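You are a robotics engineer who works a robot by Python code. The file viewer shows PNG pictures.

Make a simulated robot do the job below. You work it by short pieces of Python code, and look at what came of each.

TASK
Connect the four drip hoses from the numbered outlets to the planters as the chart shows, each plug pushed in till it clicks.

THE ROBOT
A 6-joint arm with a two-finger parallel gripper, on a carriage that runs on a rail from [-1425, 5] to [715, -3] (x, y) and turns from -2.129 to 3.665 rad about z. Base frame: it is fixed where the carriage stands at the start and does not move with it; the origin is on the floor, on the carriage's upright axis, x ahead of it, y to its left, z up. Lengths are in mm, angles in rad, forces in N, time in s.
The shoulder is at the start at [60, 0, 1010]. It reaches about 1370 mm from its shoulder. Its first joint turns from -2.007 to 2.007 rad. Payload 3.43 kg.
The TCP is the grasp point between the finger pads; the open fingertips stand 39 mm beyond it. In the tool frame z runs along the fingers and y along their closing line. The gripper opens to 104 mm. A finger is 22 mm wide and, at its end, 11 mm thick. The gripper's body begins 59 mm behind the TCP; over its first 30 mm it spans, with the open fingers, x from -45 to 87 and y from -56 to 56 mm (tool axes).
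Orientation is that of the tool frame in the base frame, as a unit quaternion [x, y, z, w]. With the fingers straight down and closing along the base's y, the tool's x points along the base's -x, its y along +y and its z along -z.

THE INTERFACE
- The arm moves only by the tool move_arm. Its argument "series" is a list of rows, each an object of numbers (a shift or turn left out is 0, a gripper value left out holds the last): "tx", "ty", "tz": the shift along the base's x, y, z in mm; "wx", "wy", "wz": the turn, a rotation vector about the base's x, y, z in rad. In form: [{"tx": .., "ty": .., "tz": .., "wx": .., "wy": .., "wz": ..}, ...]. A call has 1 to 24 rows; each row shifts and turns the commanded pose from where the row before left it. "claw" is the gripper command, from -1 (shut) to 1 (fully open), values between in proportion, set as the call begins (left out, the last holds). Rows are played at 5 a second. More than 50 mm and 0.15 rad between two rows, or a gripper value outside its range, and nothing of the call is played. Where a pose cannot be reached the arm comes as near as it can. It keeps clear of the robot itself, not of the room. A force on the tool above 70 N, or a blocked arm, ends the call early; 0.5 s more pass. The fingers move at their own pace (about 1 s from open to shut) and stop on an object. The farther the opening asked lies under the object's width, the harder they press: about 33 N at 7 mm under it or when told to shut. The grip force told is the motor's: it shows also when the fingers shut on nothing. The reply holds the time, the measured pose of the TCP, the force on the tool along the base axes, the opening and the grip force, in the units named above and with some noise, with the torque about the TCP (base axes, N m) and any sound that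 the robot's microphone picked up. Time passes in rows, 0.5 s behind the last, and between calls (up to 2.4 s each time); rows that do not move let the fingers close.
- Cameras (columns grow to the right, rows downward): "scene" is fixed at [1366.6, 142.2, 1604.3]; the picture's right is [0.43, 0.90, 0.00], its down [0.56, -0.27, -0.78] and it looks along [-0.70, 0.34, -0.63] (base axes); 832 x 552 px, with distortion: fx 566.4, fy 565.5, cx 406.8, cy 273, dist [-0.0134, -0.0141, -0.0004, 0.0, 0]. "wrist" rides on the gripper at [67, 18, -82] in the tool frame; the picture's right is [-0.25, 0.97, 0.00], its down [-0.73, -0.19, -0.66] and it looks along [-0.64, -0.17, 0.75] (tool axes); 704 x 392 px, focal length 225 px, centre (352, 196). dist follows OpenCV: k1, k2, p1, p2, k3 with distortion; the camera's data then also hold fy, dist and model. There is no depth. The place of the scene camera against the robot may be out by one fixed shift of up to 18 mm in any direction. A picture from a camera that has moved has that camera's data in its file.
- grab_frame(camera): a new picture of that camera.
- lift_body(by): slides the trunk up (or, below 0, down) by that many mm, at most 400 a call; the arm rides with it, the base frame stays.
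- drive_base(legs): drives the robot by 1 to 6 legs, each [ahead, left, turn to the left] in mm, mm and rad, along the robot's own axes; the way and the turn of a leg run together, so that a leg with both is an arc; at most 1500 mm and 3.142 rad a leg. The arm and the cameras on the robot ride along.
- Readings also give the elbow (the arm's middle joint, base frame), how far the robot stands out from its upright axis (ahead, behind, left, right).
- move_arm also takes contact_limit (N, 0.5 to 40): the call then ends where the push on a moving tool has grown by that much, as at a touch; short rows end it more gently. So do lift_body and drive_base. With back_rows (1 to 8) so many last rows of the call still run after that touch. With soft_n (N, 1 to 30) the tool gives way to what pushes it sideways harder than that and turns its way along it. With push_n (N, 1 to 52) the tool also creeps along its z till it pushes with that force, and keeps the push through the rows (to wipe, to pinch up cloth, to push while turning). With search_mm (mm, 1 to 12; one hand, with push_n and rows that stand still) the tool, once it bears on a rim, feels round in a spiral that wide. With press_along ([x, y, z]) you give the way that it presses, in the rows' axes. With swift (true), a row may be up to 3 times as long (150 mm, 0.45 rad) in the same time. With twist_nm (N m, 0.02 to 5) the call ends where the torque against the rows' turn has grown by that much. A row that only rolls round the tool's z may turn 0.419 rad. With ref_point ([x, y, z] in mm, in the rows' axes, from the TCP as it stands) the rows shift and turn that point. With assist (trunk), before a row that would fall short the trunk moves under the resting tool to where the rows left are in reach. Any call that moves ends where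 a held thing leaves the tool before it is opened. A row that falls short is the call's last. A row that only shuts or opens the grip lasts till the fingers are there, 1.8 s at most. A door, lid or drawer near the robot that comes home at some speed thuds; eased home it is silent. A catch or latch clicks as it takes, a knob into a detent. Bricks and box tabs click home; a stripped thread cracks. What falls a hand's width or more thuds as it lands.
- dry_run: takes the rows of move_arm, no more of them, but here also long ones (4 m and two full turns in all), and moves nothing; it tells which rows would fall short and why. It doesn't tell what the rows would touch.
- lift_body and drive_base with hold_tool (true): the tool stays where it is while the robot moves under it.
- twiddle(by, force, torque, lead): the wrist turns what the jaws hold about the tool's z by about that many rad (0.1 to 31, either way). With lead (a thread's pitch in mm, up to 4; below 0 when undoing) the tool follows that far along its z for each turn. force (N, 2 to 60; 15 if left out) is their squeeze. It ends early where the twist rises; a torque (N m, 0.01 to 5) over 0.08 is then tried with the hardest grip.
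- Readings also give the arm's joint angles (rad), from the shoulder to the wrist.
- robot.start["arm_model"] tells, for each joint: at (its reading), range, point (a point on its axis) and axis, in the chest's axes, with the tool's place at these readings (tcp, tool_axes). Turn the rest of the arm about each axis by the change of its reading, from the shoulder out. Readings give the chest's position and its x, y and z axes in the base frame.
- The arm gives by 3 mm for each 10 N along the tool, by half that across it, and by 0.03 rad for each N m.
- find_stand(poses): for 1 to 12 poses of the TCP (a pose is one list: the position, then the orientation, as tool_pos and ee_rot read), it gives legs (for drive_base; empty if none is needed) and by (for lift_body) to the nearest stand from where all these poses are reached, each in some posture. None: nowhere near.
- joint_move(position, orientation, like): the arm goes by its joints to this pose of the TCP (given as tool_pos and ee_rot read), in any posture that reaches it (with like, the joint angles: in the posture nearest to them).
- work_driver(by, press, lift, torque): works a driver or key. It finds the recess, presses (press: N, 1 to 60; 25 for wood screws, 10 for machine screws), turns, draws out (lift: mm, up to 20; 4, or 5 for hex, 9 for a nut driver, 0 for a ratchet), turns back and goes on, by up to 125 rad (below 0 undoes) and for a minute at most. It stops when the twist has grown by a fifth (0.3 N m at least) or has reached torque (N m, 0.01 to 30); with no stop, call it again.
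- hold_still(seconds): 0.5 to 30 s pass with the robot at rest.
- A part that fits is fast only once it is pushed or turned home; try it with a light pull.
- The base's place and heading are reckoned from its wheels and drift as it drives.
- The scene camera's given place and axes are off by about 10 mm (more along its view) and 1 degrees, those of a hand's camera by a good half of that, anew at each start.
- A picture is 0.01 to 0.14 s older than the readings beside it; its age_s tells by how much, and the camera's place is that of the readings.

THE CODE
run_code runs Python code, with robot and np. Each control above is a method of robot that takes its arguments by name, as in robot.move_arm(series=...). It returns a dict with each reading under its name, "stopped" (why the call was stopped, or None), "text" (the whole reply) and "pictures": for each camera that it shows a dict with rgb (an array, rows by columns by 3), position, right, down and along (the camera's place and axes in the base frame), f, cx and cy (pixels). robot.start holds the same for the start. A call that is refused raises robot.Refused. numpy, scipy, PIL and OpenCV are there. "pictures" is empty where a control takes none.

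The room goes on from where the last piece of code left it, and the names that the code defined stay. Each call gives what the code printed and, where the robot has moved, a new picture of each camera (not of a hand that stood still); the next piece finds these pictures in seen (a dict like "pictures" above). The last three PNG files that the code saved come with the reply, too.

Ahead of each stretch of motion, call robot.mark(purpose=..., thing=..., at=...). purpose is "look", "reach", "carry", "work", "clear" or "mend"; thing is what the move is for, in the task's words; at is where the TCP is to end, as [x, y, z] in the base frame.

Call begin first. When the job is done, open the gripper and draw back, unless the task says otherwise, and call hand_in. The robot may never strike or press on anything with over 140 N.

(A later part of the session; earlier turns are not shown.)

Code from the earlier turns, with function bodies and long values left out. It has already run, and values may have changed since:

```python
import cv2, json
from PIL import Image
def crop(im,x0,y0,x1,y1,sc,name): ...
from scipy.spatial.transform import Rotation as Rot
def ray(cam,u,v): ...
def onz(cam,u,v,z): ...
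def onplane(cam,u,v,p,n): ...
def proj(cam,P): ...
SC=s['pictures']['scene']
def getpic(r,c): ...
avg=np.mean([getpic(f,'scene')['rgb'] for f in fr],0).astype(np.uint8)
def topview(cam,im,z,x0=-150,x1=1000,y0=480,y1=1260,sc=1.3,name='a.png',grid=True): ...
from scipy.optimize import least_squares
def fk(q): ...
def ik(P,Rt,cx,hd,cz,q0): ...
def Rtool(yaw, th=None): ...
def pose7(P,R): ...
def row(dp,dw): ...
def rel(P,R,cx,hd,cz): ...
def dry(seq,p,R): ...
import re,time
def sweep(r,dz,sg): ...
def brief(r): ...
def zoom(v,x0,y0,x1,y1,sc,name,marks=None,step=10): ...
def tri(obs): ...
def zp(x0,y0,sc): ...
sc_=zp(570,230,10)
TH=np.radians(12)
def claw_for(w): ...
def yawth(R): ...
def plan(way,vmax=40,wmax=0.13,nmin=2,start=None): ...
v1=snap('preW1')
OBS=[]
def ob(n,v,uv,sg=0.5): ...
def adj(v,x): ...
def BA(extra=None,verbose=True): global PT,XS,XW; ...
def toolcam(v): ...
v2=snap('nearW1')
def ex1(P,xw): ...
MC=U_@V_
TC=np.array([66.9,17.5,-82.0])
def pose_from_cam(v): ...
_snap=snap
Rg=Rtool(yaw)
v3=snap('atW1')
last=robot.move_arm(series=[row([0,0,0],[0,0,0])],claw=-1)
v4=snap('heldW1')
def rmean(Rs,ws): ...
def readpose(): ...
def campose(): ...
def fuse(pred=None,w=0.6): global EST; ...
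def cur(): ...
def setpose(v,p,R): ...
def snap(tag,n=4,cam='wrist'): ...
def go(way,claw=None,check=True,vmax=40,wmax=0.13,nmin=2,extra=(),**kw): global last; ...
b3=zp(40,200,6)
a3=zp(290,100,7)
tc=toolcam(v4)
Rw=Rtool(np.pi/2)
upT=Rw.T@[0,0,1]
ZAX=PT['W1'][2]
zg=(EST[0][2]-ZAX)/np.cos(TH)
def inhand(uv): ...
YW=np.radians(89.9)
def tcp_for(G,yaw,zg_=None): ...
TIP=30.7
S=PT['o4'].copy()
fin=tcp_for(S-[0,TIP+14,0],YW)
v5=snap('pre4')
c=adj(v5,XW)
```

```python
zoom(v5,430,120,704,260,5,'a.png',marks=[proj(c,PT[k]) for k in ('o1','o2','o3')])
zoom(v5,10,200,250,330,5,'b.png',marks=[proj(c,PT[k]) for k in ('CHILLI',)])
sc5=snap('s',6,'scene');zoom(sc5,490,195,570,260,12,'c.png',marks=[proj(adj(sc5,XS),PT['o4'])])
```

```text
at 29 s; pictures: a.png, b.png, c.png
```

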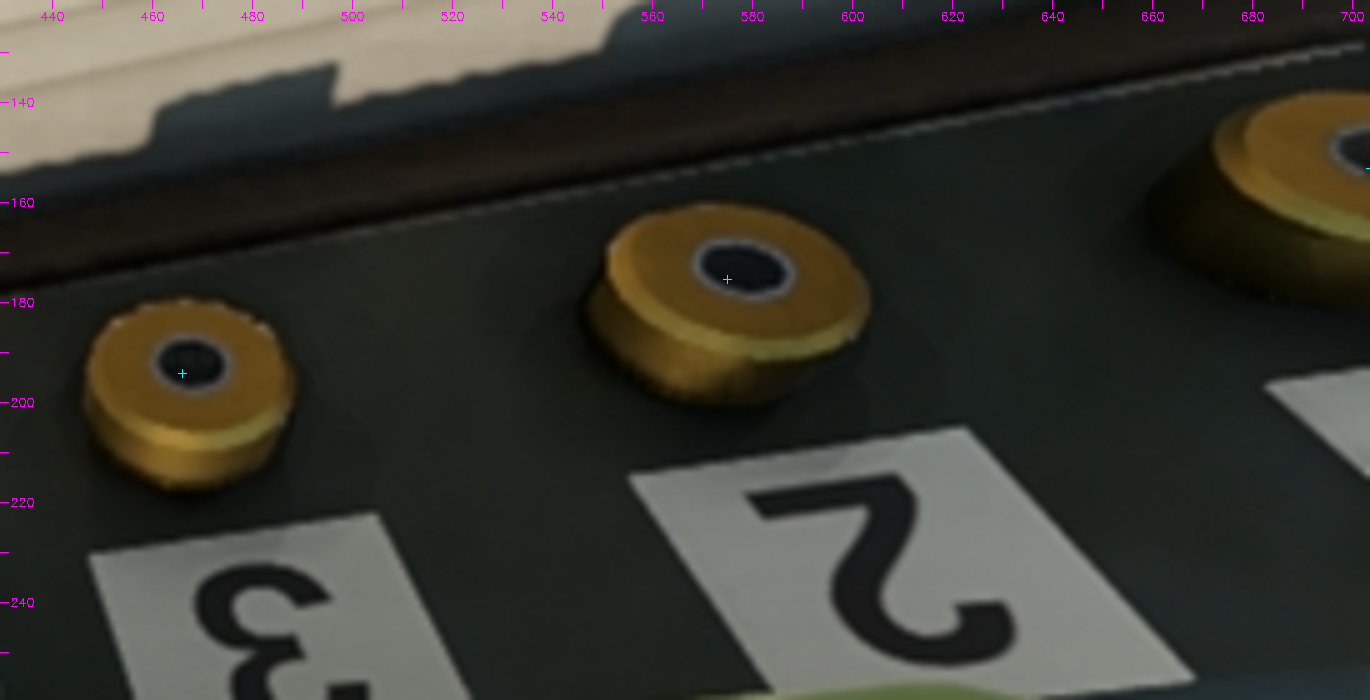

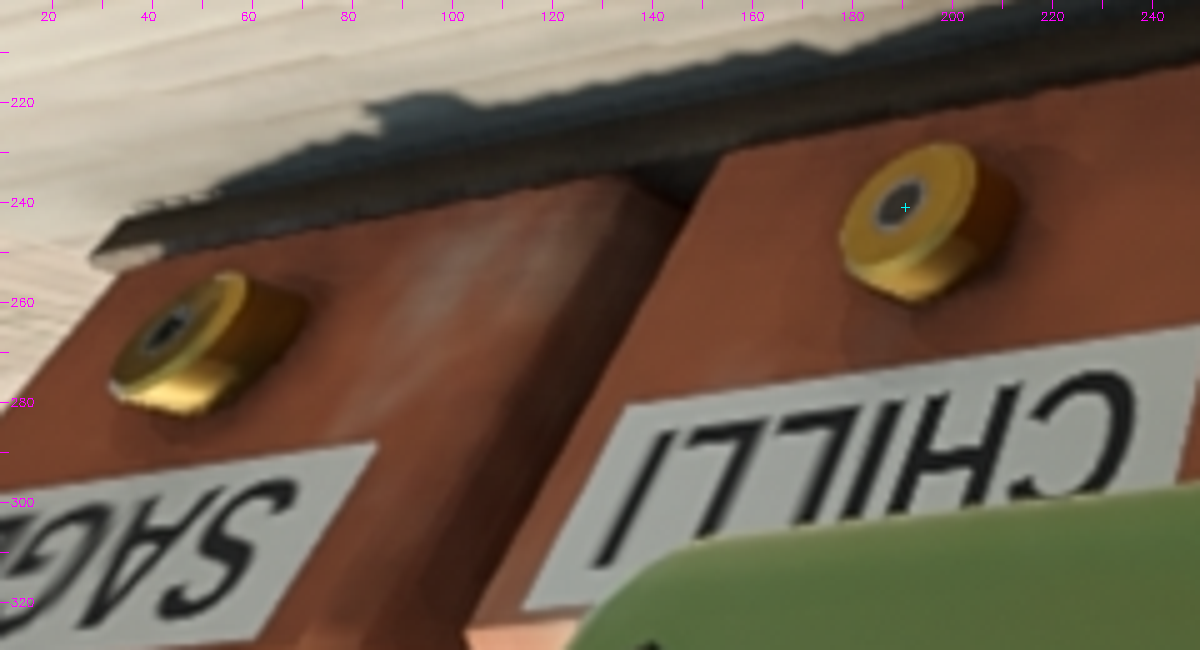

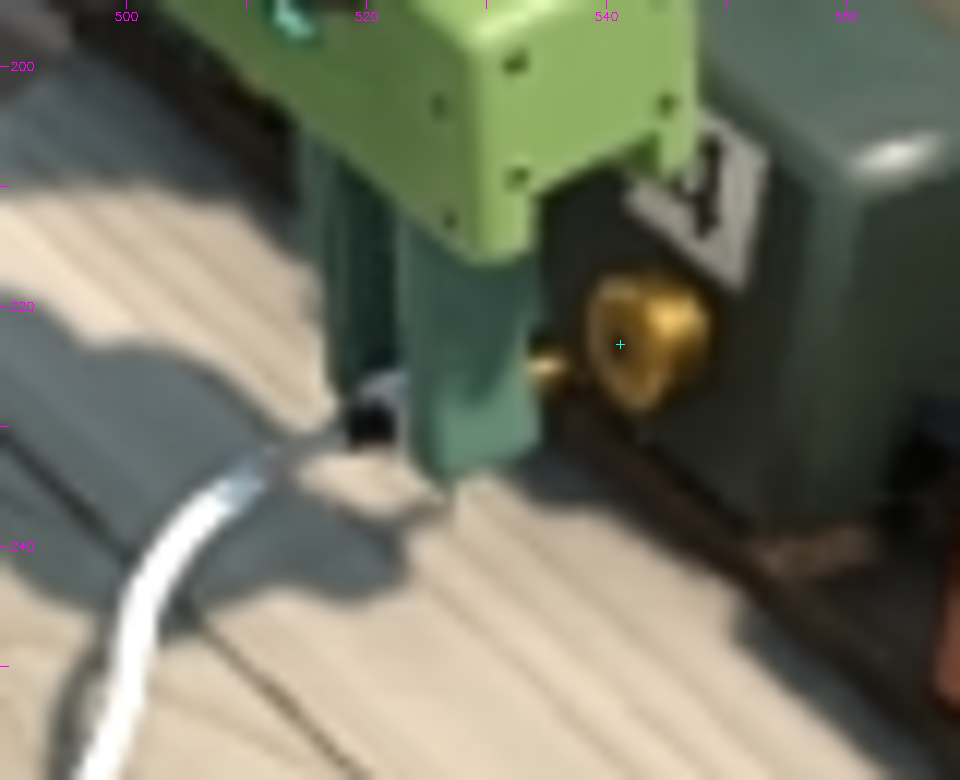

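```python
a5=zp(430,120,5);b5=zp(10,200,5);m5=zp(290,120,7)
ob('o3',v5,a5(191,363));ob('o2',v5,a5(742,269));ob('CHILLI',v5,b5(902,204));ob('SAGE',v5,b5(167,330));ob('o4',v5,m5(587,623),.8)
ob('SAGE',SC,sc_(721,773))
ob('l3a',v5,a5(88,555));ob('l3b',v5,a5(378,512));ob('l2a',v5,a5(627,476));ob('l2b',v5,a5(967,426))
def BA(extra=None,verbose=True,show=None):
    global XW,XS,PT,XV
    names=sorted({o[0] for o in OBS})
    names=[n for n in names if sum(o[0]==n for o in OBS)>=2]
    ob_=[o for o in OBS if o[0] in names]
    P0=[PT[n] if n in PT else tri([(o[1],o[2]) for o in ob_ if o[0]==n])[0] for n in names]
    vl=[]
    for o in ob_:
        if 'dist' not in o[1] and not any(o[1] is w for w in vl): vl.append(o[1])
    def unpack(x): return x[:6],x[6:12],x[12:12+6*len(vl)].reshape(-1,6),dict(zip(names,x[12+6*len(vl):].reshape(-1,3)))
    sc6=np.array([1,1,1,1e-3,1e-3,1e-3])
    def f(x):
        xw,xs,xv,P=unpack(x);res=[]
        cams={id(w):adj(w,(xw+xv[i])*sc6) for i,w in enumerate(vl)};cs=adj(SC,xs*sc6)
        for n,v,uv,sg in ob_:
            res+=list((proj(cs if 'dist' in v else cams[id(v)],P[n])-uv)/sg)
        res+=list(xw/[3.5,3.5,3.5,10,10,10])+list(xs/[12,12,12,15,15,15])+list((xv/[.6,.6,.6,2,2,2]).ravel())
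        if extra: res+=list(extra(P,xw*sc6))
        return np.array(res)
    r=least_squares(f,np.r_[np.zeros(12+6*len(vl)),np.ravel(P0)],loss='soft_l1')
    xw,xs,xv,PT=unpack(r.x);XW=xw*sc6;XS=xs*sc6;XV={w['tag']:xv[i]*sc6 for i,w in enumerate(vl)}
    if verbose:
        print('cost',r.cost,'n',len(ob_));print('wrist',xw,'scene',xs)
        for n in names:
            if n[0]!='l': print(n,PT[n],end='; ')
        print('\n',{k:v/sc6 for k,v in XV.items()})
        rr=f(r.x)
        print('big',[(o[0],o[1].get('tag'),rr[2*i:2*i+2]) for i,o in enumerate(ob_) if np.abs(rr[2*i:2*i+2]).max()>2])
def ex1(P,xw):
    ks=[k for k in ('o1','o2','o3','o4','CHILLI','SAGE','KALE','BASIL') if k in P]
    zs=np.array([P[k][2] for k in ks]);zp_=np.array([P[k][2] for k in ('W1','W2','R1','R2','YAt','YBt','W1t','W1b')])
    return np.r_[(zs-zs.mean())/.3,(zp_-zp_.mean())/.7]
BA(ex1)
def in_tool(v,P):
    c=adj(v,XW+XV[v['tag']]);M=np.stack([c['right'],c['down'],c['along']],1);pc=M.T@(P-c['position'])
    t=toolcam(v);return t['position']+np.stack([t['right'],t['down'],t['along']],1)@pc
tc=toolcam(v5)
zg=in_tool(v3,PT['W1'])@upT/upT[2];print('zg',zg)
print('hole rel grip',Rw@(in_tool(v5,PT['o4'])-[0,0,zg]))
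print('tip',inhand(m5(556,530)),'boot',inhand(m5(417,120)))
print('est',EST[0],'hole-grip by est',PT['o4']-(EST[0]+EST[1]@[0,0,zg]))
```

```text
cost 13.03298670296795 n 79
wrist [ 0.4 -1.4  0.2 16.9 -0.2  1.6] scene [-2.8 10.8 -5.7 -1.9  5.  -3.1]
CHILLI [673.3 897.1 882.2]; R1 [462.4 619.6 846.2]; R2 [471.2 559.9 846.3]; SAGE [838.9 896.2 882.3]; W1 [501.8 772.3 846.4]; W1b [521.5 781.8 846.5]; W1t [475.3 760.1 846.1]; W2 [527.6 717.9 846.4]; YAt [302.1 782.4 846.5]; YBt [305.7 722.6 846.4]; o1 [334.1 898.2 882.2]; o2 [396.6 898.  882.2]; o3 [458.8 897.8 882.2]; o4 [520.8 897.6 882.2]; 
 {'overview': array([ 0.1,  0.1, -0. ,  0. ,  0.6, -0.7]), 'preW1': array([-0.3, -0.3,  0.2,  0.6,  1. ,  0.6]), 'nearW1': array([-0.1,  0.3,  0. , -0.3, -1.2, -0.6]), 'atW1': array([ 0.4, -0. , -0.2,  0.4, -0.5,  0.6]), 'pre4': array([-0.1, -0.1,  0.1, -0.4, -0. ,  0.1])}
big []
zg 21.596104163071637
hole rel grip [-0.7 43.5  0.5]
tip (array([-27.4,   0.5,  27.4]), array([-0.5, 28.1, -0. ])) boot (array([20. ,  0.4, 17.4]), array([ -0.4, -20.4,  -0. ]))
est [521.3 849.6 902.8] hole-grip by est [-0.6 43.6  0.5]
at 29 s; pictures: none, as the robot has not moved
```

```python
robot.mark(purpose='work',thing='white hose plug into outlet 4',at=[520.8,878.0,903.0])
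def push(rows,**kw):
    global last
    p,R=cur()
    last=robot.move_arm(series=rows,**kw);brief(last)
    tot=sum(np.array([r_['tx'],r_['ty'],r_['tz']]) for r_ in rows)
    fuse(None if last['stopped'] else (p+tot,R));print('   est',EST[0],'moved',EST[0]-p)
Z3=[0,0,0]
push([row([-0.1,4.5,0.1],Z3)]*2+[row([0,2,0],Z3)]*5,contact_limit=6)
v6=snap('in4a');zoom(v6,290,120,450,260,7,'a.png')
```

```text
{'time_s': 31.3, 'stopped': None, 'tool_pos': [521.2, 868.7, 903.4], 'ee_rot': [0.704, -0.702, -0.077, -0.074], 'contact_force': [-1.4, -3.3, 0.4], 'width': 17.3, 'grip_force': 33.0, 'joint angles': [0.138, 0.457, 0.0, 1.583, 0.054, 0.894, -0.218], 'robot x, y, heading': [374.6, 0.3, 1.523], 'chest position': [375.1, -1.0, 679.2]}
   ['moment: [-0.06, 0.05, 0.07]', "joints allow a turn about the tool's z of: [3.142, -2.793]"]
   est [521.1 868.4 903. ] moved [-0.3 18.8  0.3]
at 31 s; pictures: scene, wrist, a.png
```

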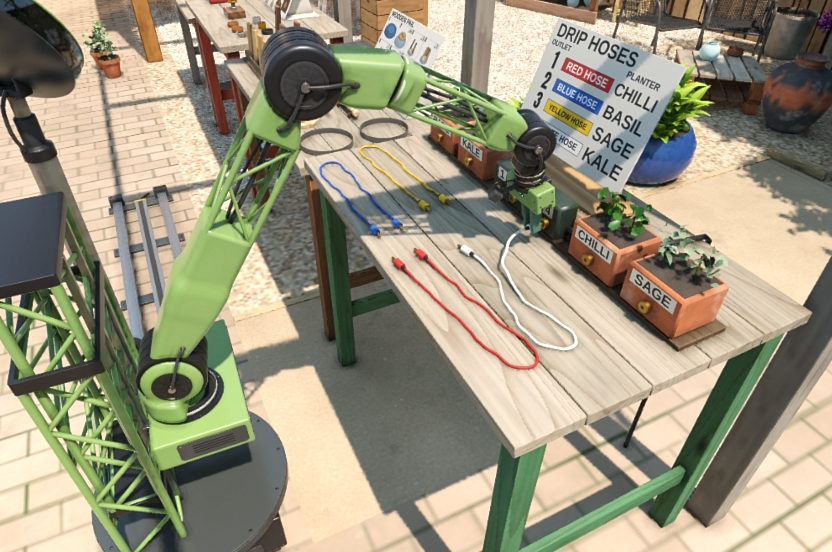

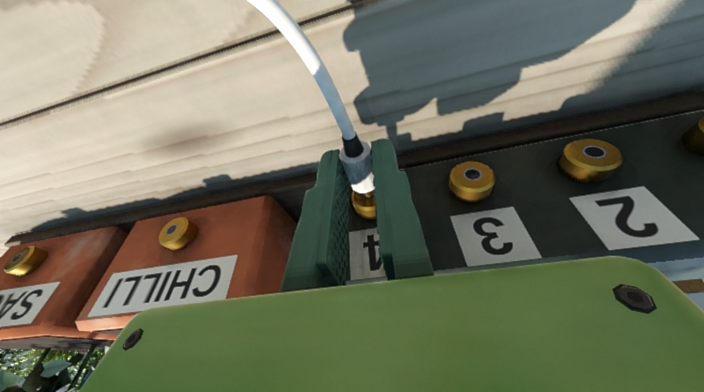

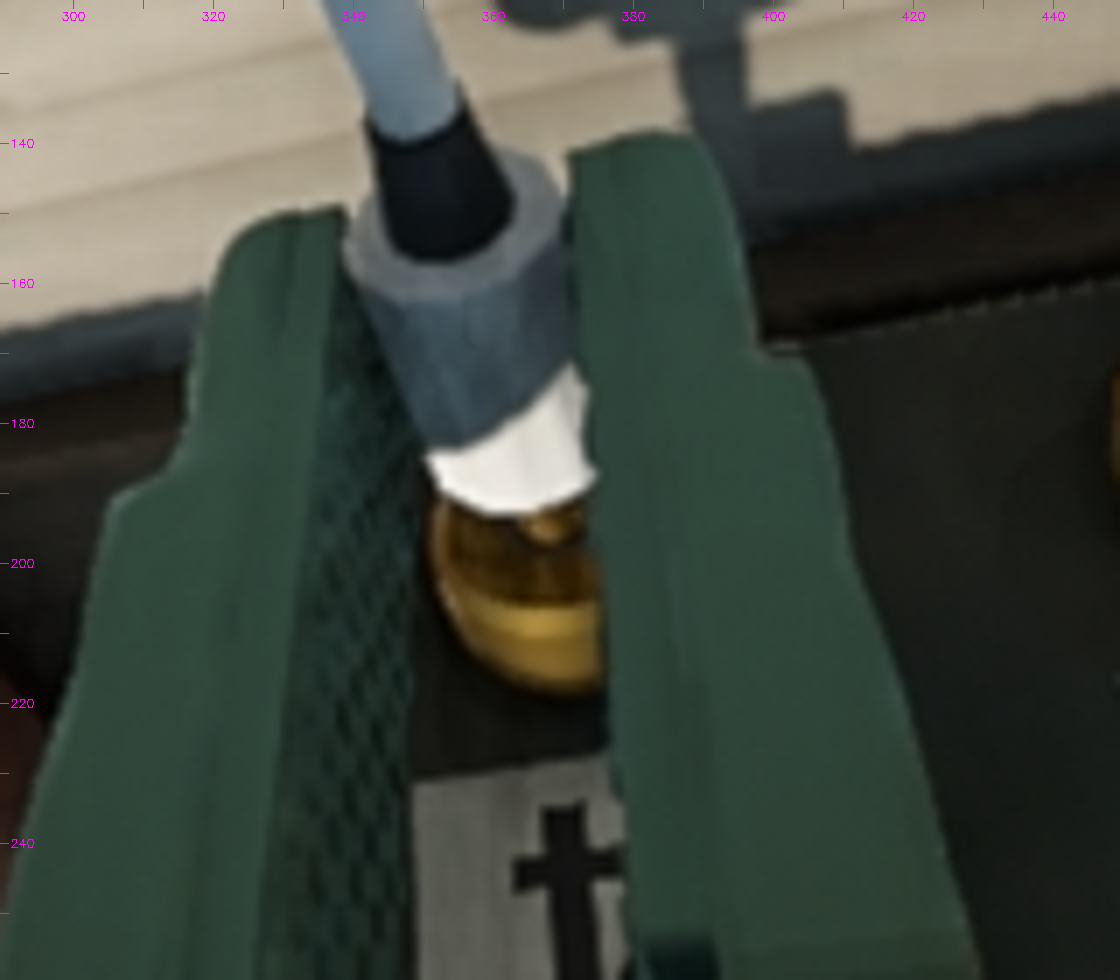

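```python
push([row([-0.03,1.5,0],Z3)]*9,contact_limit=22)
v7=snap('in4b');zoom(v7,290,120,450,260,7,'a.png')
```

```text
{'time_s': 33.4, 'stopped': None, 'tool_pos': [519.7, 878.8, 903.9], 'ee_rot': [-0.702, 0.705, 0.074, 0.072], 'contact_force': [-3.6, -17.4, -3.3], 'width': 17.3, 'grip_force': 32.8, 'joint angles': [0.134, 0.475, 0.0, 1.55, 0.051, 0.916, -0.208], 'robot x, y, heading': [374.6, 0.3, 1.521], 'chest position': [375.5, -2.3, 681.7]}
   ['moment: [-0.28, 0.08, 0.1]', "joints allow a turn about the tool's z of: [3.142, -2.793]", 'heard: snap']
   est [520.5 880.7 903.2] moved [-0.6 12.3  0.2]
at 33 s; pictures: scene, wrist, a.png
```

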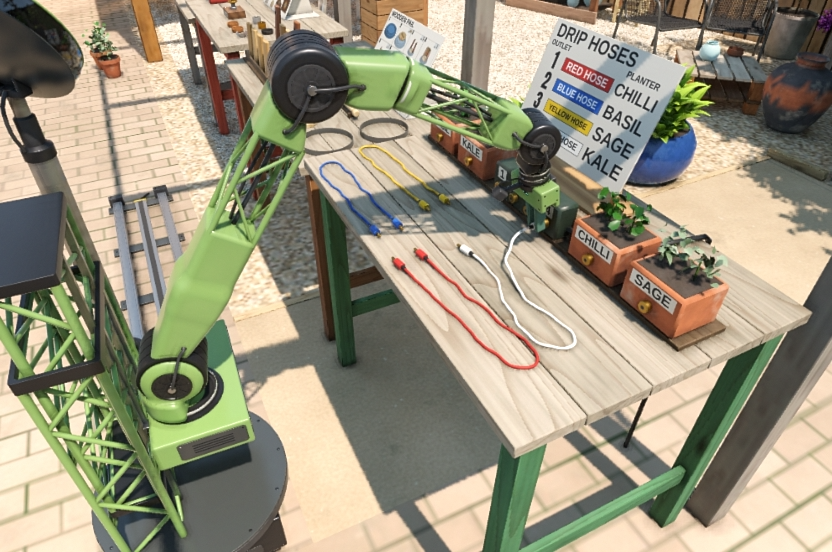

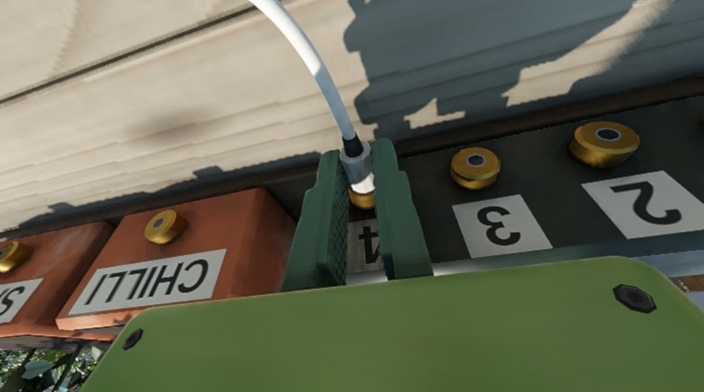

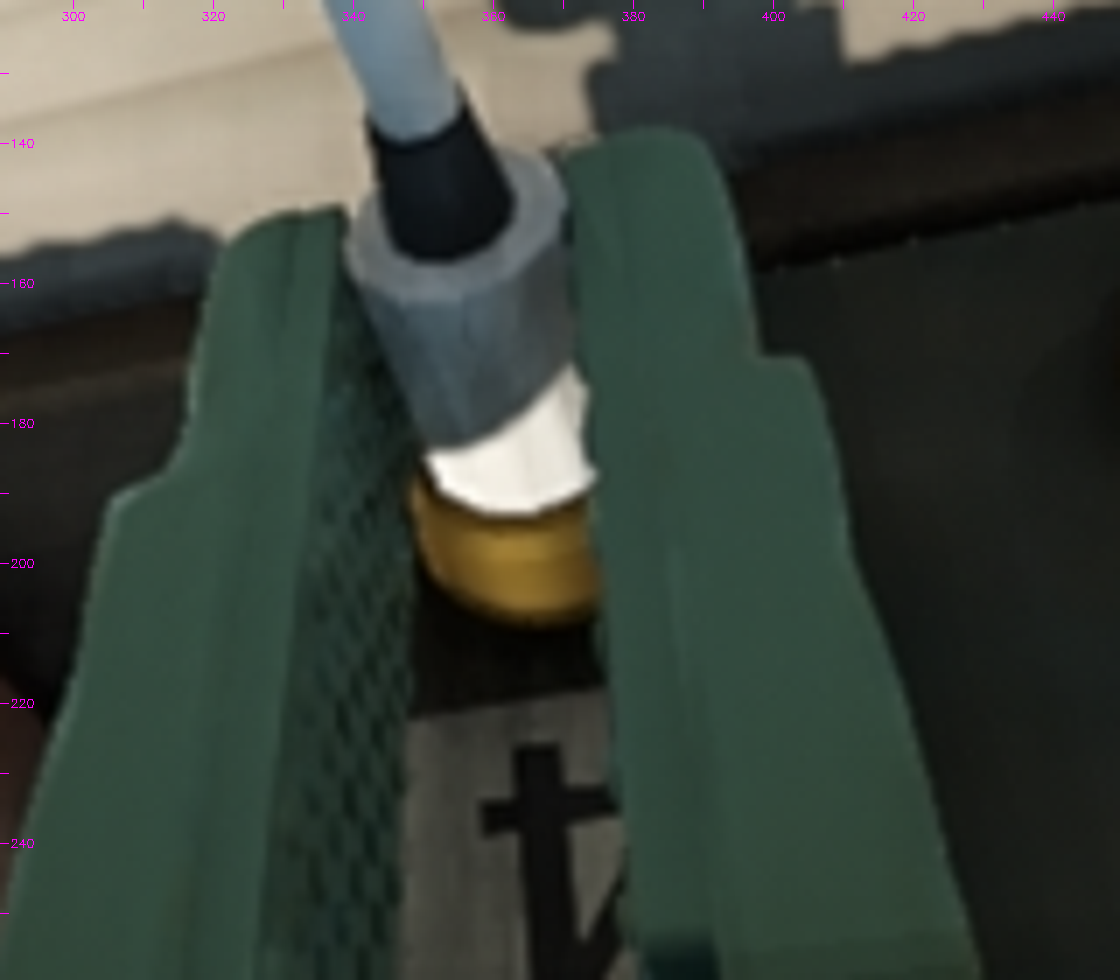

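```python
EST=(np.array([520.8,881.9,903.0]),EST[1])
push([row([-0.2,-2.15,0],Z3)]*2+[row(Z3,Z3)]*2)
v8=snap('pull4');zoom(v8,290,120,450,260,7,'a.png')
sc8=snap('s',6,'scene');topview(adj(sc8,XS),sc8['rgb'],845,name='b.png')
```

```text
{'time_s': 34.3, 'stopped': None, 'tool_pos': [519.6, 878.5, 903.5], 'ee_rot': [-0.702, 0.704, 0.076, 0.077], 'contact_force': [-1.1, 5.4, 0.8], 'width': 17.3, 'grip_force': 33.2, 'joint angles': [0.134, 0.469, 0.0, 1.56, 0.051, 0.897, -0.208], 'robot x, y, heading': [374.6, 0.4, 1.521], 'chest position': [375.6, -2.0, 681.7]}
   ['mean force: [-2.25, 5.09, 1.12]', 'moment: [0.12, 0.06, 0.06]', "joints allow a turn about the tool's z of: [3.142, -2.793]"]
   est [520.3 878.1 902.8] moved [-0.5 -3.8 -0.2]
at 34 s; pictures: scene, wrist, a.png, b.png
```

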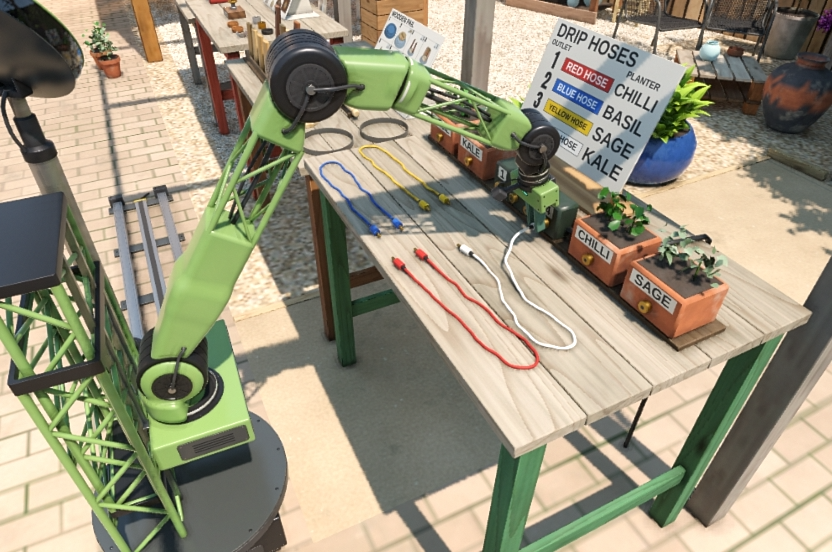

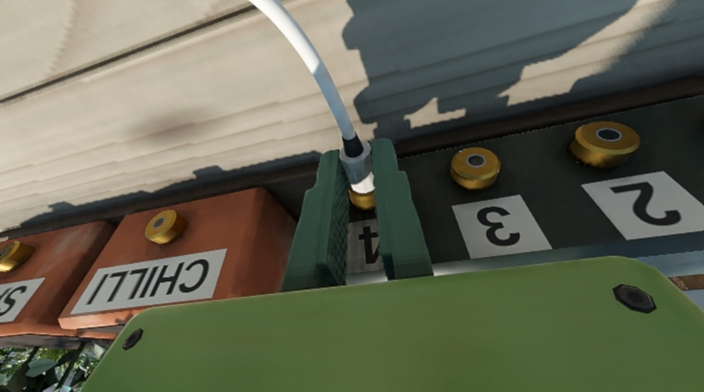

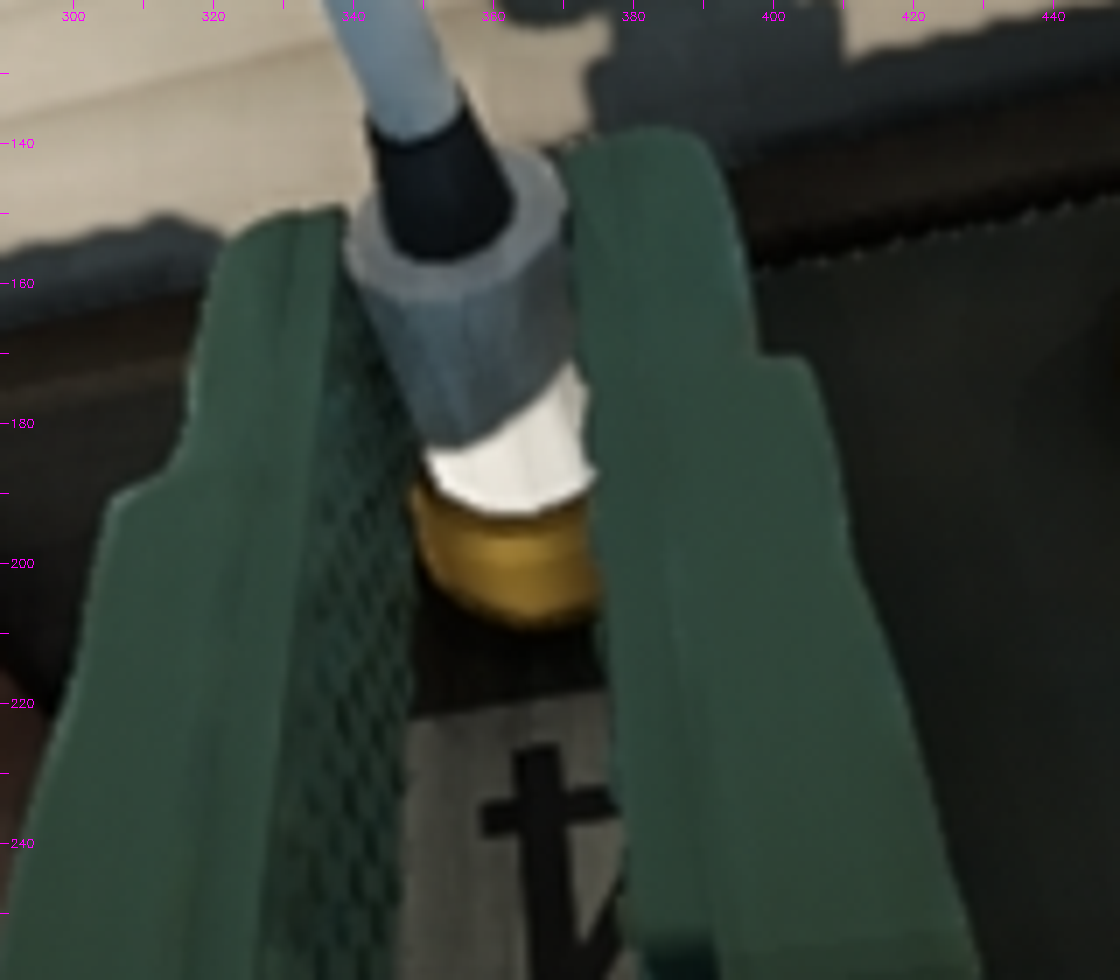

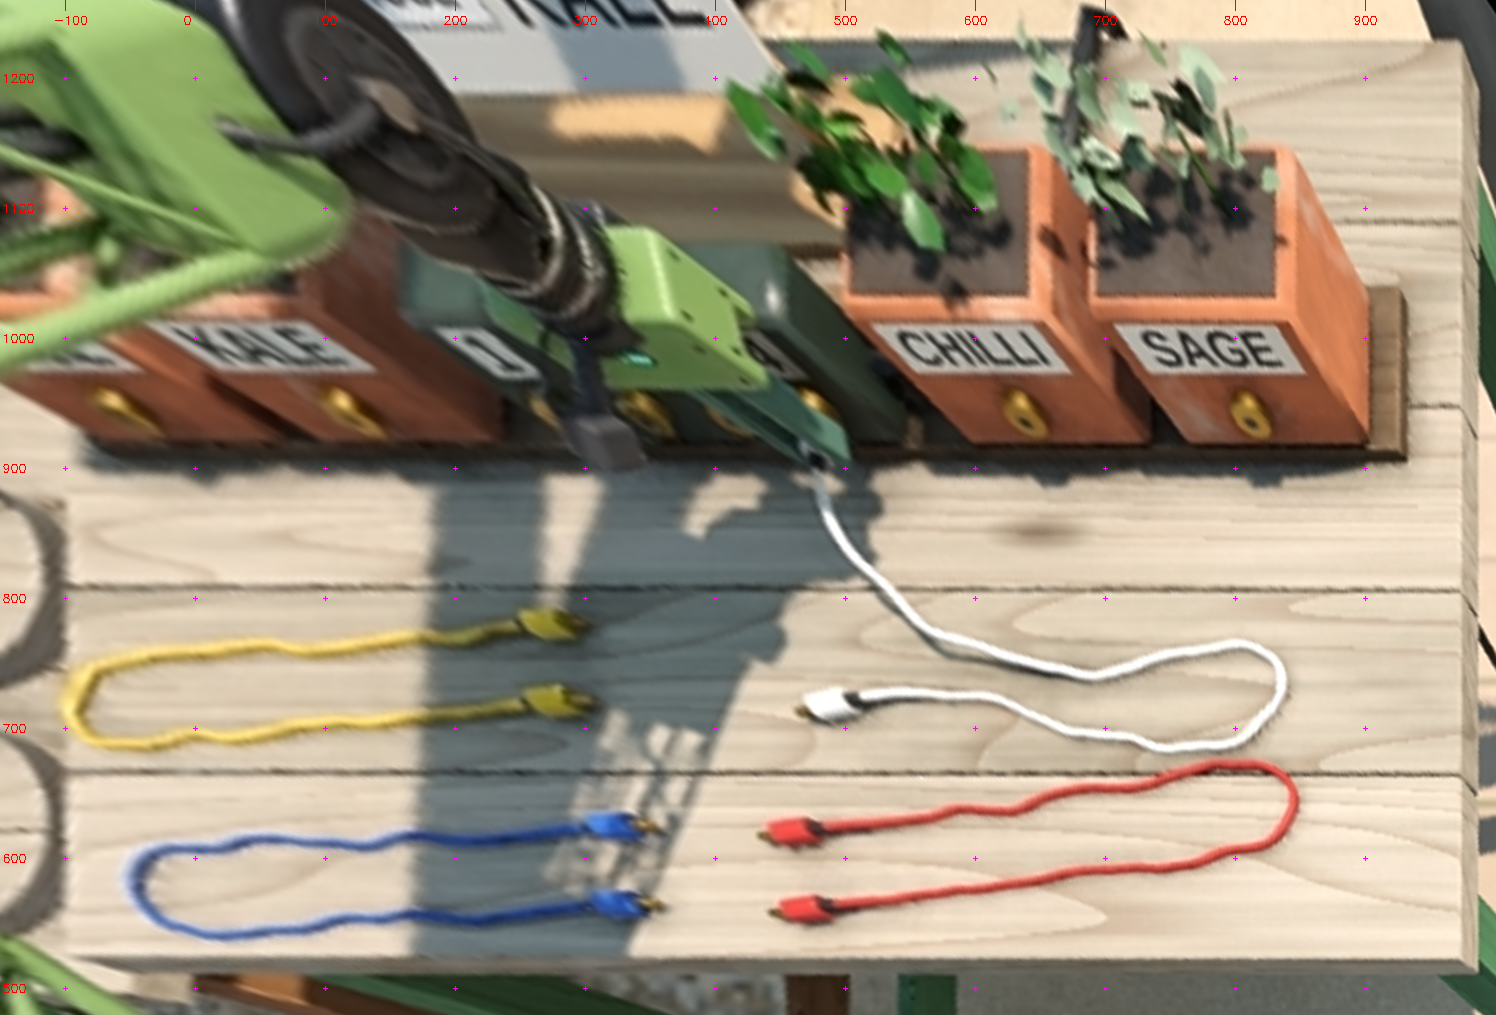

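```python
try:
    import mujoco; print('mujoco',mujoco.__version__)
except Exception as e: print(e)
def rect(cam,im,z=842,x0=-150,x1=1000,y0=480,y1=960,sc=1):
    xs=np.arange(x0,x1,1/sc); ys=np.arange(y0,y1,1/sc)
    X,Y=np.meshgrid(xs,ys);P=np.stack([X.ravel(),Y.ravel(),np.full(X.size,z)],1)
    uv=proj(cam,P).astype(np.float32)
    return cv2.remap(im,uv[:,0].reshape(X.shape),uv[:,1].reshape(X.shape),cv2.INTER_CUBIC)
SCa=adj(SC,XS)
def score(im,col):
    f=im.astype(float);r,g,b=f[...,0],f[...,1],f[...,2]
    return cv2.GaussianBlur({'w':b,'r':r-g,'b':b-r,'y':(r+g)/2-b}[col],(0,0),1.5)
from scipy.ndimage import map_coordinates
def resamp(pts,n):
    pts=np.array(pts,float);L=np.r_[0,np.cumsum(np.linalg.norm(np.diff(pts,axis=0),axis=1))]
    t=np.linspace(0,L[-1],n);return np.stack([np.interp(t,L,pts[:,i]) for i in range(pts.shape[1])],1)
def snake(im,col,pts,n=41):
    S_=score(im,col);Q=resamp(pts,n*2-1)
    for it in range(2):
        T_=np.gradient(Q,axis=0);T_/=np.linalg.norm(T_,axis=1)[:,None];N_=T_[:,::-1]*[-1,1]
        o=np.arange(-9,9.1,.5)
        for i in range(1,len(Q)-1):
            c_=Q[i]+o[:,None]*N_[i];v=map_coordinates(S_,[c_[:,1]-480,c_[:,0]+150],order=1)-.15*o**2
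            Q[i]=c_[v.argmax()]
        Q[1:-1]=(Q[:-2]+2*Q[1:-1]+Q[2:])/4
        Q=resamp(Q,n*2-1)
    return resamp(Q,n)
tv=lambda L,off=(0,0):np.array([[-150+x/1.3+off[0],1260-y/1.3+off[1]] for x,y in L])
im0=rect(SCa,avg)
H0={}
H0['w']=snake(im0,'w',tv([(878,630),(900,622),(940,613),(980,608),(1030,617),(1070,612),(1120,616),(1170,622),(1210,615),(1250,608),(1300,612),(1330,620),(1352,655),(1335,685),(1300,705),(1275,712),(1220,707),(1170,695),(1110,692),(1070,683),(1035,676),(990,684),(940,694),(910,705)],(2,10)))
H0['y']=snake(im0,'y',tv([(512,627),(460,638),(380,642),(310,651),(270,646),(170,655),(100,667),(72,705),(90,738),(130,746),(200,735),(240,740),(330,723),(420,718),(518,704)],(0,3)))
H0['b']=snake(im0,'b',tv([(577,828),(480,840),(420,836),(370,845),(280,840),(200,850),(160,850),(135,880),(160,920),(225,937),(300,928),(350,918),(420,915),(480,917),(585,906)],(0,3)))
H0['r']=snake(im0,'r',tv([(828,829),(900,820),(960,808),(1010,810),(1070,790),(1140,785),(1200,766),(1265,765),(1296,800),(1270,840),(1200,860),(1160,869),(1090,869),(1000,885),(900,898),(838,906)],(0,3)))
im1=rect(SCa,sc8['rgb'])
Hw1=snake(im1,'w',tv([(870,520),(885,570),(910,612),(935,637),(1000,655),(1090,677),(1150,660),(1235,643),(1270,655),(1283,690),(1245,740),(1170,748),(1130,737),(1070,732),(1000,700),(930,692),(865,698)],(0,3)))
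def showH(im,Hs,name,sc=1.3):
    o=np.ascontiguousarray(cv2.resize(im[::-1],None,fx=sc,fy=sc))
    for Q,col in Hs:
        p_=np.stack([(Q[:,0]+150)*sc,(960-Q[:,1])*sc],1).astype(np.int32);cv2.polylines(o,[p_],False,col,2,cv2.LINE_AA)
    if name: Image.fromarray(o).save(name)
    return o
showH(im0,[(Q,(255,0,255)) for Q in H0.values()]+[(Hw1,(0,255,0))],'a.png')
print({k:np.linalg.norm(np.diff(Q,axis=0),axis=1).sum() for k,Q in H0.items()})
```

```text
mujoco 3.10.0
{'w': np.float64(736.092541362911), 'y': np.float64(727.5085082492051), 'b': np.float64(731.5688459622052), 'r': np.float64(745.1798828611918)}
at 34 s; pictures: a.png
```

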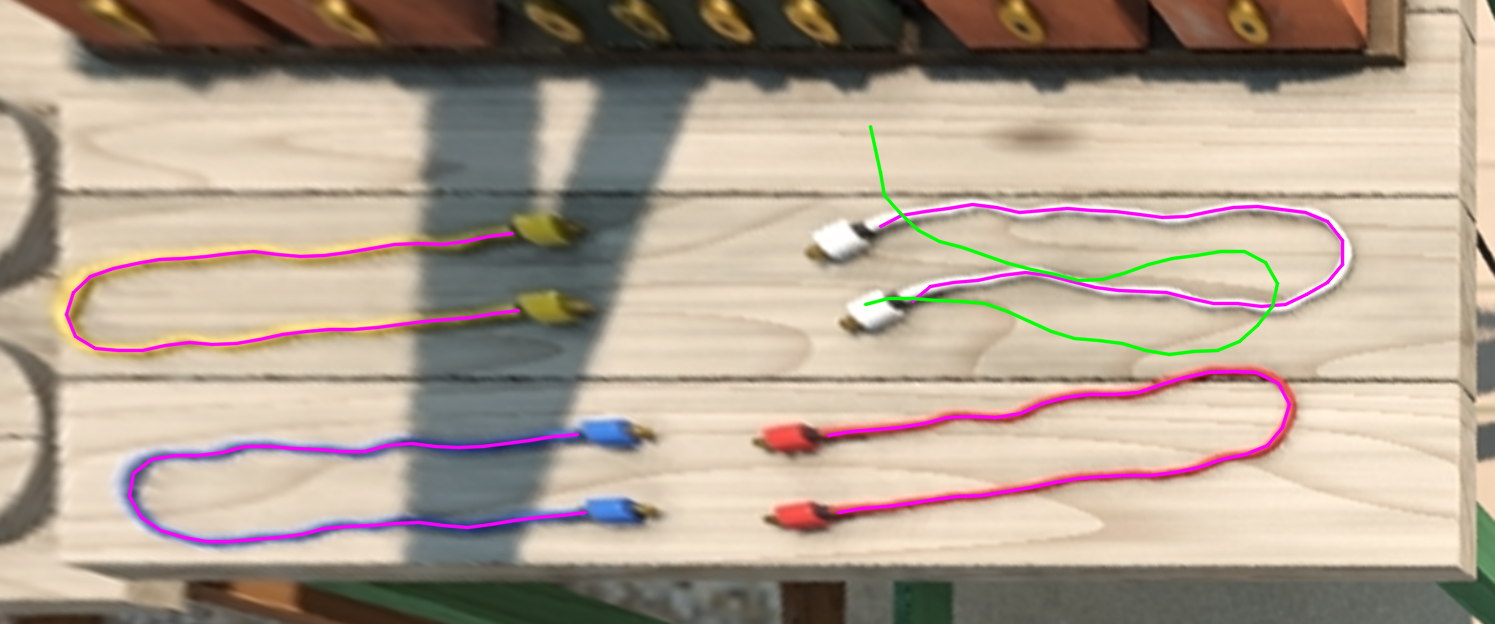

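```python
from scipy.optimize import minimize
NS=36
class Hose:
    """nodes: plugA grip point, NS+1 hose nodes, plugB grip point"""
    def __init__(s,Q,yawA,yawB,Lf=100,mp=100,restk=1.0):
        Q=resamp(Q,NS+1);dA=np.array([np.cos(yawA),np.sin(yawA)]);dB=np.array([np.cos(yawB),np.sin(yawB)])
        s.X=np.vstack([Q[0]+21*dA,Q,Q[-1]+21*dB]);D=np.diff(s.X,axis=0);s.l=np.linalg.norm(D,axis=1)
        s.th=np.unwrap(np.arctan2(D[:,1],D[:,0]));s.k0=np.diff(s.th)*restk;s.Lf=Lf;s.mp=mp;s.fix={};s.lift={0:0,1:0}
    def copy(s):
        import copy;return copy.deepcopy(s)
    def end(s,e): return (s.X[0].copy(),s.th[0]+np.pi) if e==0 else (s.X[-1].copy(),s.th[-1])
    def step(s):
        X0=s.X.copy();l=s.l;n=len(l);k=s.Lf**3/l[1]*np.ones(n-1);k[0]*=2;k[-1]*=2
        f=np.full(n+1,l[1]);f[0]=f[-1]=s.mp;sl=np.r_[0,np.cumsum(l)]
        for e in (0,1):
            if e in s.fix:
                dist=sl if e==0 else sl[-1]-sl
                f=f*np.clip((dist-s.lift[e])/20+.5,0,1)*(1+1.5*np.exp(-((dist-s.lift[e]-20)/20)**2))
        def E(x):
            th=x[2:];D=l[:,None]*np.stack([np.cos(th),np.sin(th)],1);X=x[:2]*100+np.vstack([[0,0],np.cumsum(D,0)])
            b=np.diff(th)-s.k0;e=.5*(k*b*b).sum();gt=np.zeros(n);gt[1:]+=k*b;gt[:-1]-=k*b
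            dX=X-X0;m=np.sqrt((dX**2).sum(1)+.04);e+=(f*m).sum();gX=f[:,None]*dX/m[:,None]
            for en,(P,yaw) in s.fix.items():
                i=0 if en==0 else -1;r_=X[i]-P;e+=.5*500*(r_@r_);gX[i]+=500*r_
                t=th[i]-(yaw-np.pi if en==0 else yaw);t=(t+np.pi)%(2*np.pi)-np.pi;e+=.5*20*k[1]*t*t;gt[i]+=20*k[1]*t
            ov=np.maximum(X[:,1]-897,0);e+=50*(ov**2).sum();gX[:,1]+=100*ov
            C=np.cumsum(gX[::-1],0)[::-1]
            gt+=C[1:,0]*-D[:,1]+C[1:,1]*D[:,0]
            return e/1e3,np.r_[C[0]*100,gt]/1e3
        r=minimize(E,np.r_[s.X[0]/100,s.th],jac=True,method='L-BFGS-B',options=dict(maxiter=600,maxcor=30))
        s.th=r.x[2:];s.X=r.x[:2]*100+np.vstack([[0,0],np.cumsum(l[:,None]*np.stack([np.cos(s.th),np.sin(s.th)],1),0)])
    def move(s,e,way,trace=None):
        P,yaw=s.end(e);yaw=way[0][2]*np.pi/180+((yaw-way[0][2]*np.pi/180+np.pi)%(2*np.pi)-np.pi);la=s.lift[e]
        for w in way:
            P1=np.array(w[:2],float);y1=np.radians(w[2]);l1=w[3] if len(w)>3 else 130
            n=int(max(np.linalg.norm(P1-P)/10,abs(y1-yaw)/.12,1))+1
            for t in np.linspace(0,1,n+1)[1:]:
                s.fix[e]=(P+(P1-P)*t,yaw+(y1-yaw)*t);s.lift[e]=la+(l1-la)*t;s.step()
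                if trace is not None: trace.append(s.X.copy())
            P,yaw,la=P1,y1,l1
        return s
wayW1=[(506,777,197,110),(519,812,135),(521,842,97),(521,882,90)]
t0=time.time();res=[]
for Lf in (50,70,90,120,150):
  for mp in (30,150):
    h=Hose(H0['w'],np.radians(205),np.radians(205),Lf,mp).move(0,wayW1)
    dd=np.linalg.norm(Hw1[4:,None]-resamp(h.X,400)[None],axis=2).min(1)
    print(Lf,mp,'rms',np.sqrt((dd**2).mean()).round(1),'W2',h.X[-1],np.degrees(h.th[-1]).round()%360,'xmax',h.X[:,0].max().round());res.append(h)
print(time.time()-t0)
showH(im1,[(h.X,c_) for h,c_ in zip(res[::2],[(255,0,0),(255,160,0),(0,200,0),(0,200,255),(0,0,255)])],'a.png');
```

```text
50 30 rms 28.1 W2 [533.  718.8] 205.0 xmax 876.0
50 150 rms 28.1 W2 [533.  718.8] 205.0 xmax 876.0
70 30 rms 27.3 W2 [533.  718.8] 205.0 xmax 871.0
70 150 rms 27.3 W2 [533.  718.8] 205.0 xmax 871.0
90 30 rms 25.9 W2 [532.8 718.7] 205.0 xmax 865.0
90 150 rms 25.9 W2 [532.9 718.8] 205.0 xmax 865.0
120 30 rms 22.3 W2 [531.9 718.4] 207.0 xmax 855.0
120 150 rms 22.4 W2 [532.5 718.6] 207.0 xmax 855.0
150 30 rms 14.1 W2 [513.6 723.6] 198.0 xmax 844.0
150 150 rms 16.8 W2 [524.5 719.4] 204.0 xmax 848.0
6.0038347244262695
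at 34 s; pictures: a.png
```

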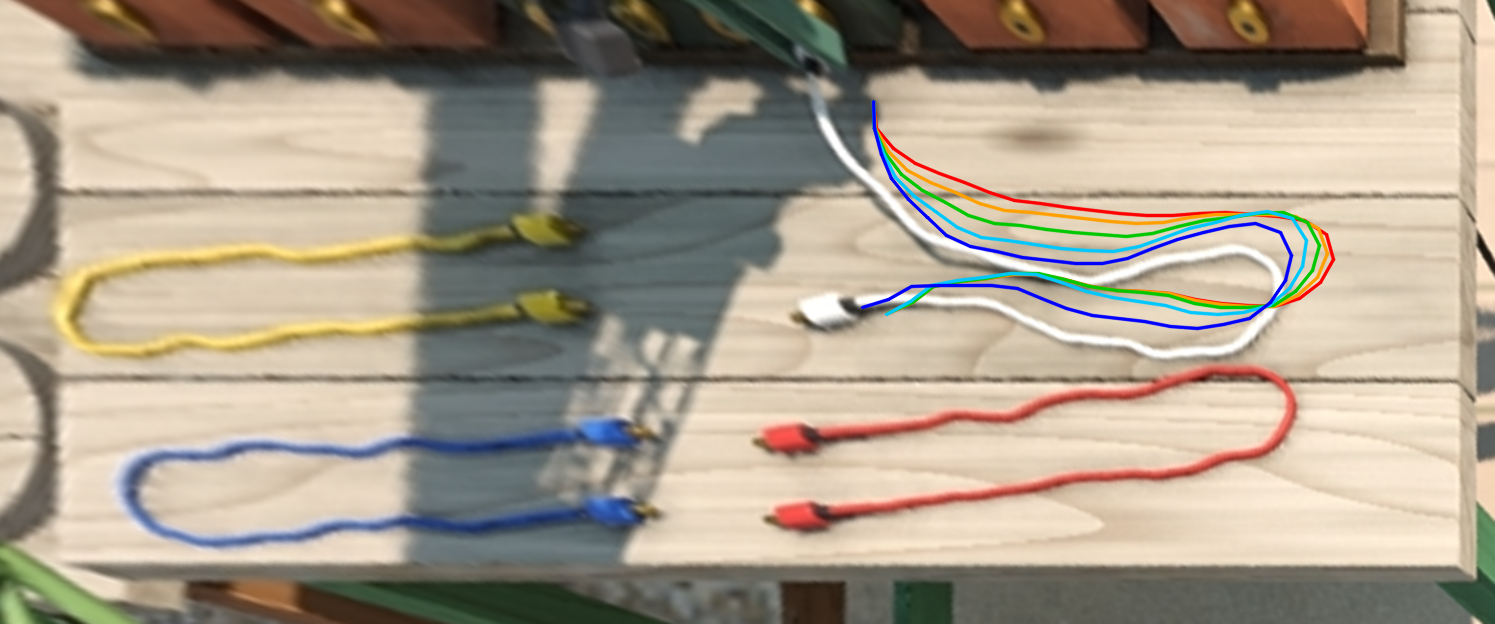

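```python
res=[]
for Lf in (165,180,200,230):
  for mp in (30,150):
    h=Hose(H0['w'],np.radians(205),np.radians(205),Lf,mp).move(0,wayW1)
    dd=np.linalg.norm(Hw1[4:,None]-resamp(h.X,400)[None],axis=2).min(1)
    print(Lf,mp,'rms',np.sqrt((dd**2).mean()).round(1),'W2',h.X[-1],np.degrees(h.th[-1]).round()%360,'xmax',h.X[:,0].max().round());res.append(h)
cols=[(255,0,0),(255,160,0),(0,200,0),(0,200,255),(0,0,255)]
o1=showH(im1,[(h.X,c_) for h,c_ in zip(res[::2],cols)],None)
hw=res[2]
hs=[hw.copy().move(1,w) for w in ([(440,800,170),(220,840,160),(172,845,90),(172,882,90)],[(200,790,130),(172,845,90),(172,882,90)])]
hy=Hose(H0['y'],0,0,180,30).move(0,[(280,785,5,110),(420,825,50),(459,845,90),(459,882,90)])
o2=showH(im1,[(h.X,c_) for h,c_ in zip(hs+[hy],cols)],None)
Image.fromarray(np.vstack([o1,o2])).save('a.png')
```

```text
165 30 rms 7.5 W2 [500.8 722.7] 195.0 xmax 836.0
165 150 rms 10.5 W2 [512.4 719.9] 198.0 xmax 842.0
180 30 rms 6.8 W2 [485.9 722.5] 193.0 xmax 826.0
180 150 rms 3.0 W2 [498.3 719.6] 195.0 xmax 834.0
200 30 rms 36.2 W2 [461.5 738. ] 181.0 xmax 797.0
200 150 rms 25.7 W2 [473.5 724.7] 187.0 xmax 812.0
230 30 rms 128.7 W2 [456.4 808.4] 143.0 xmax 681.0
230 150 rms 105.9 W2 [440.1 775.6] 156.0 xmax 717.0
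at 34 s; pictures: a.png
```

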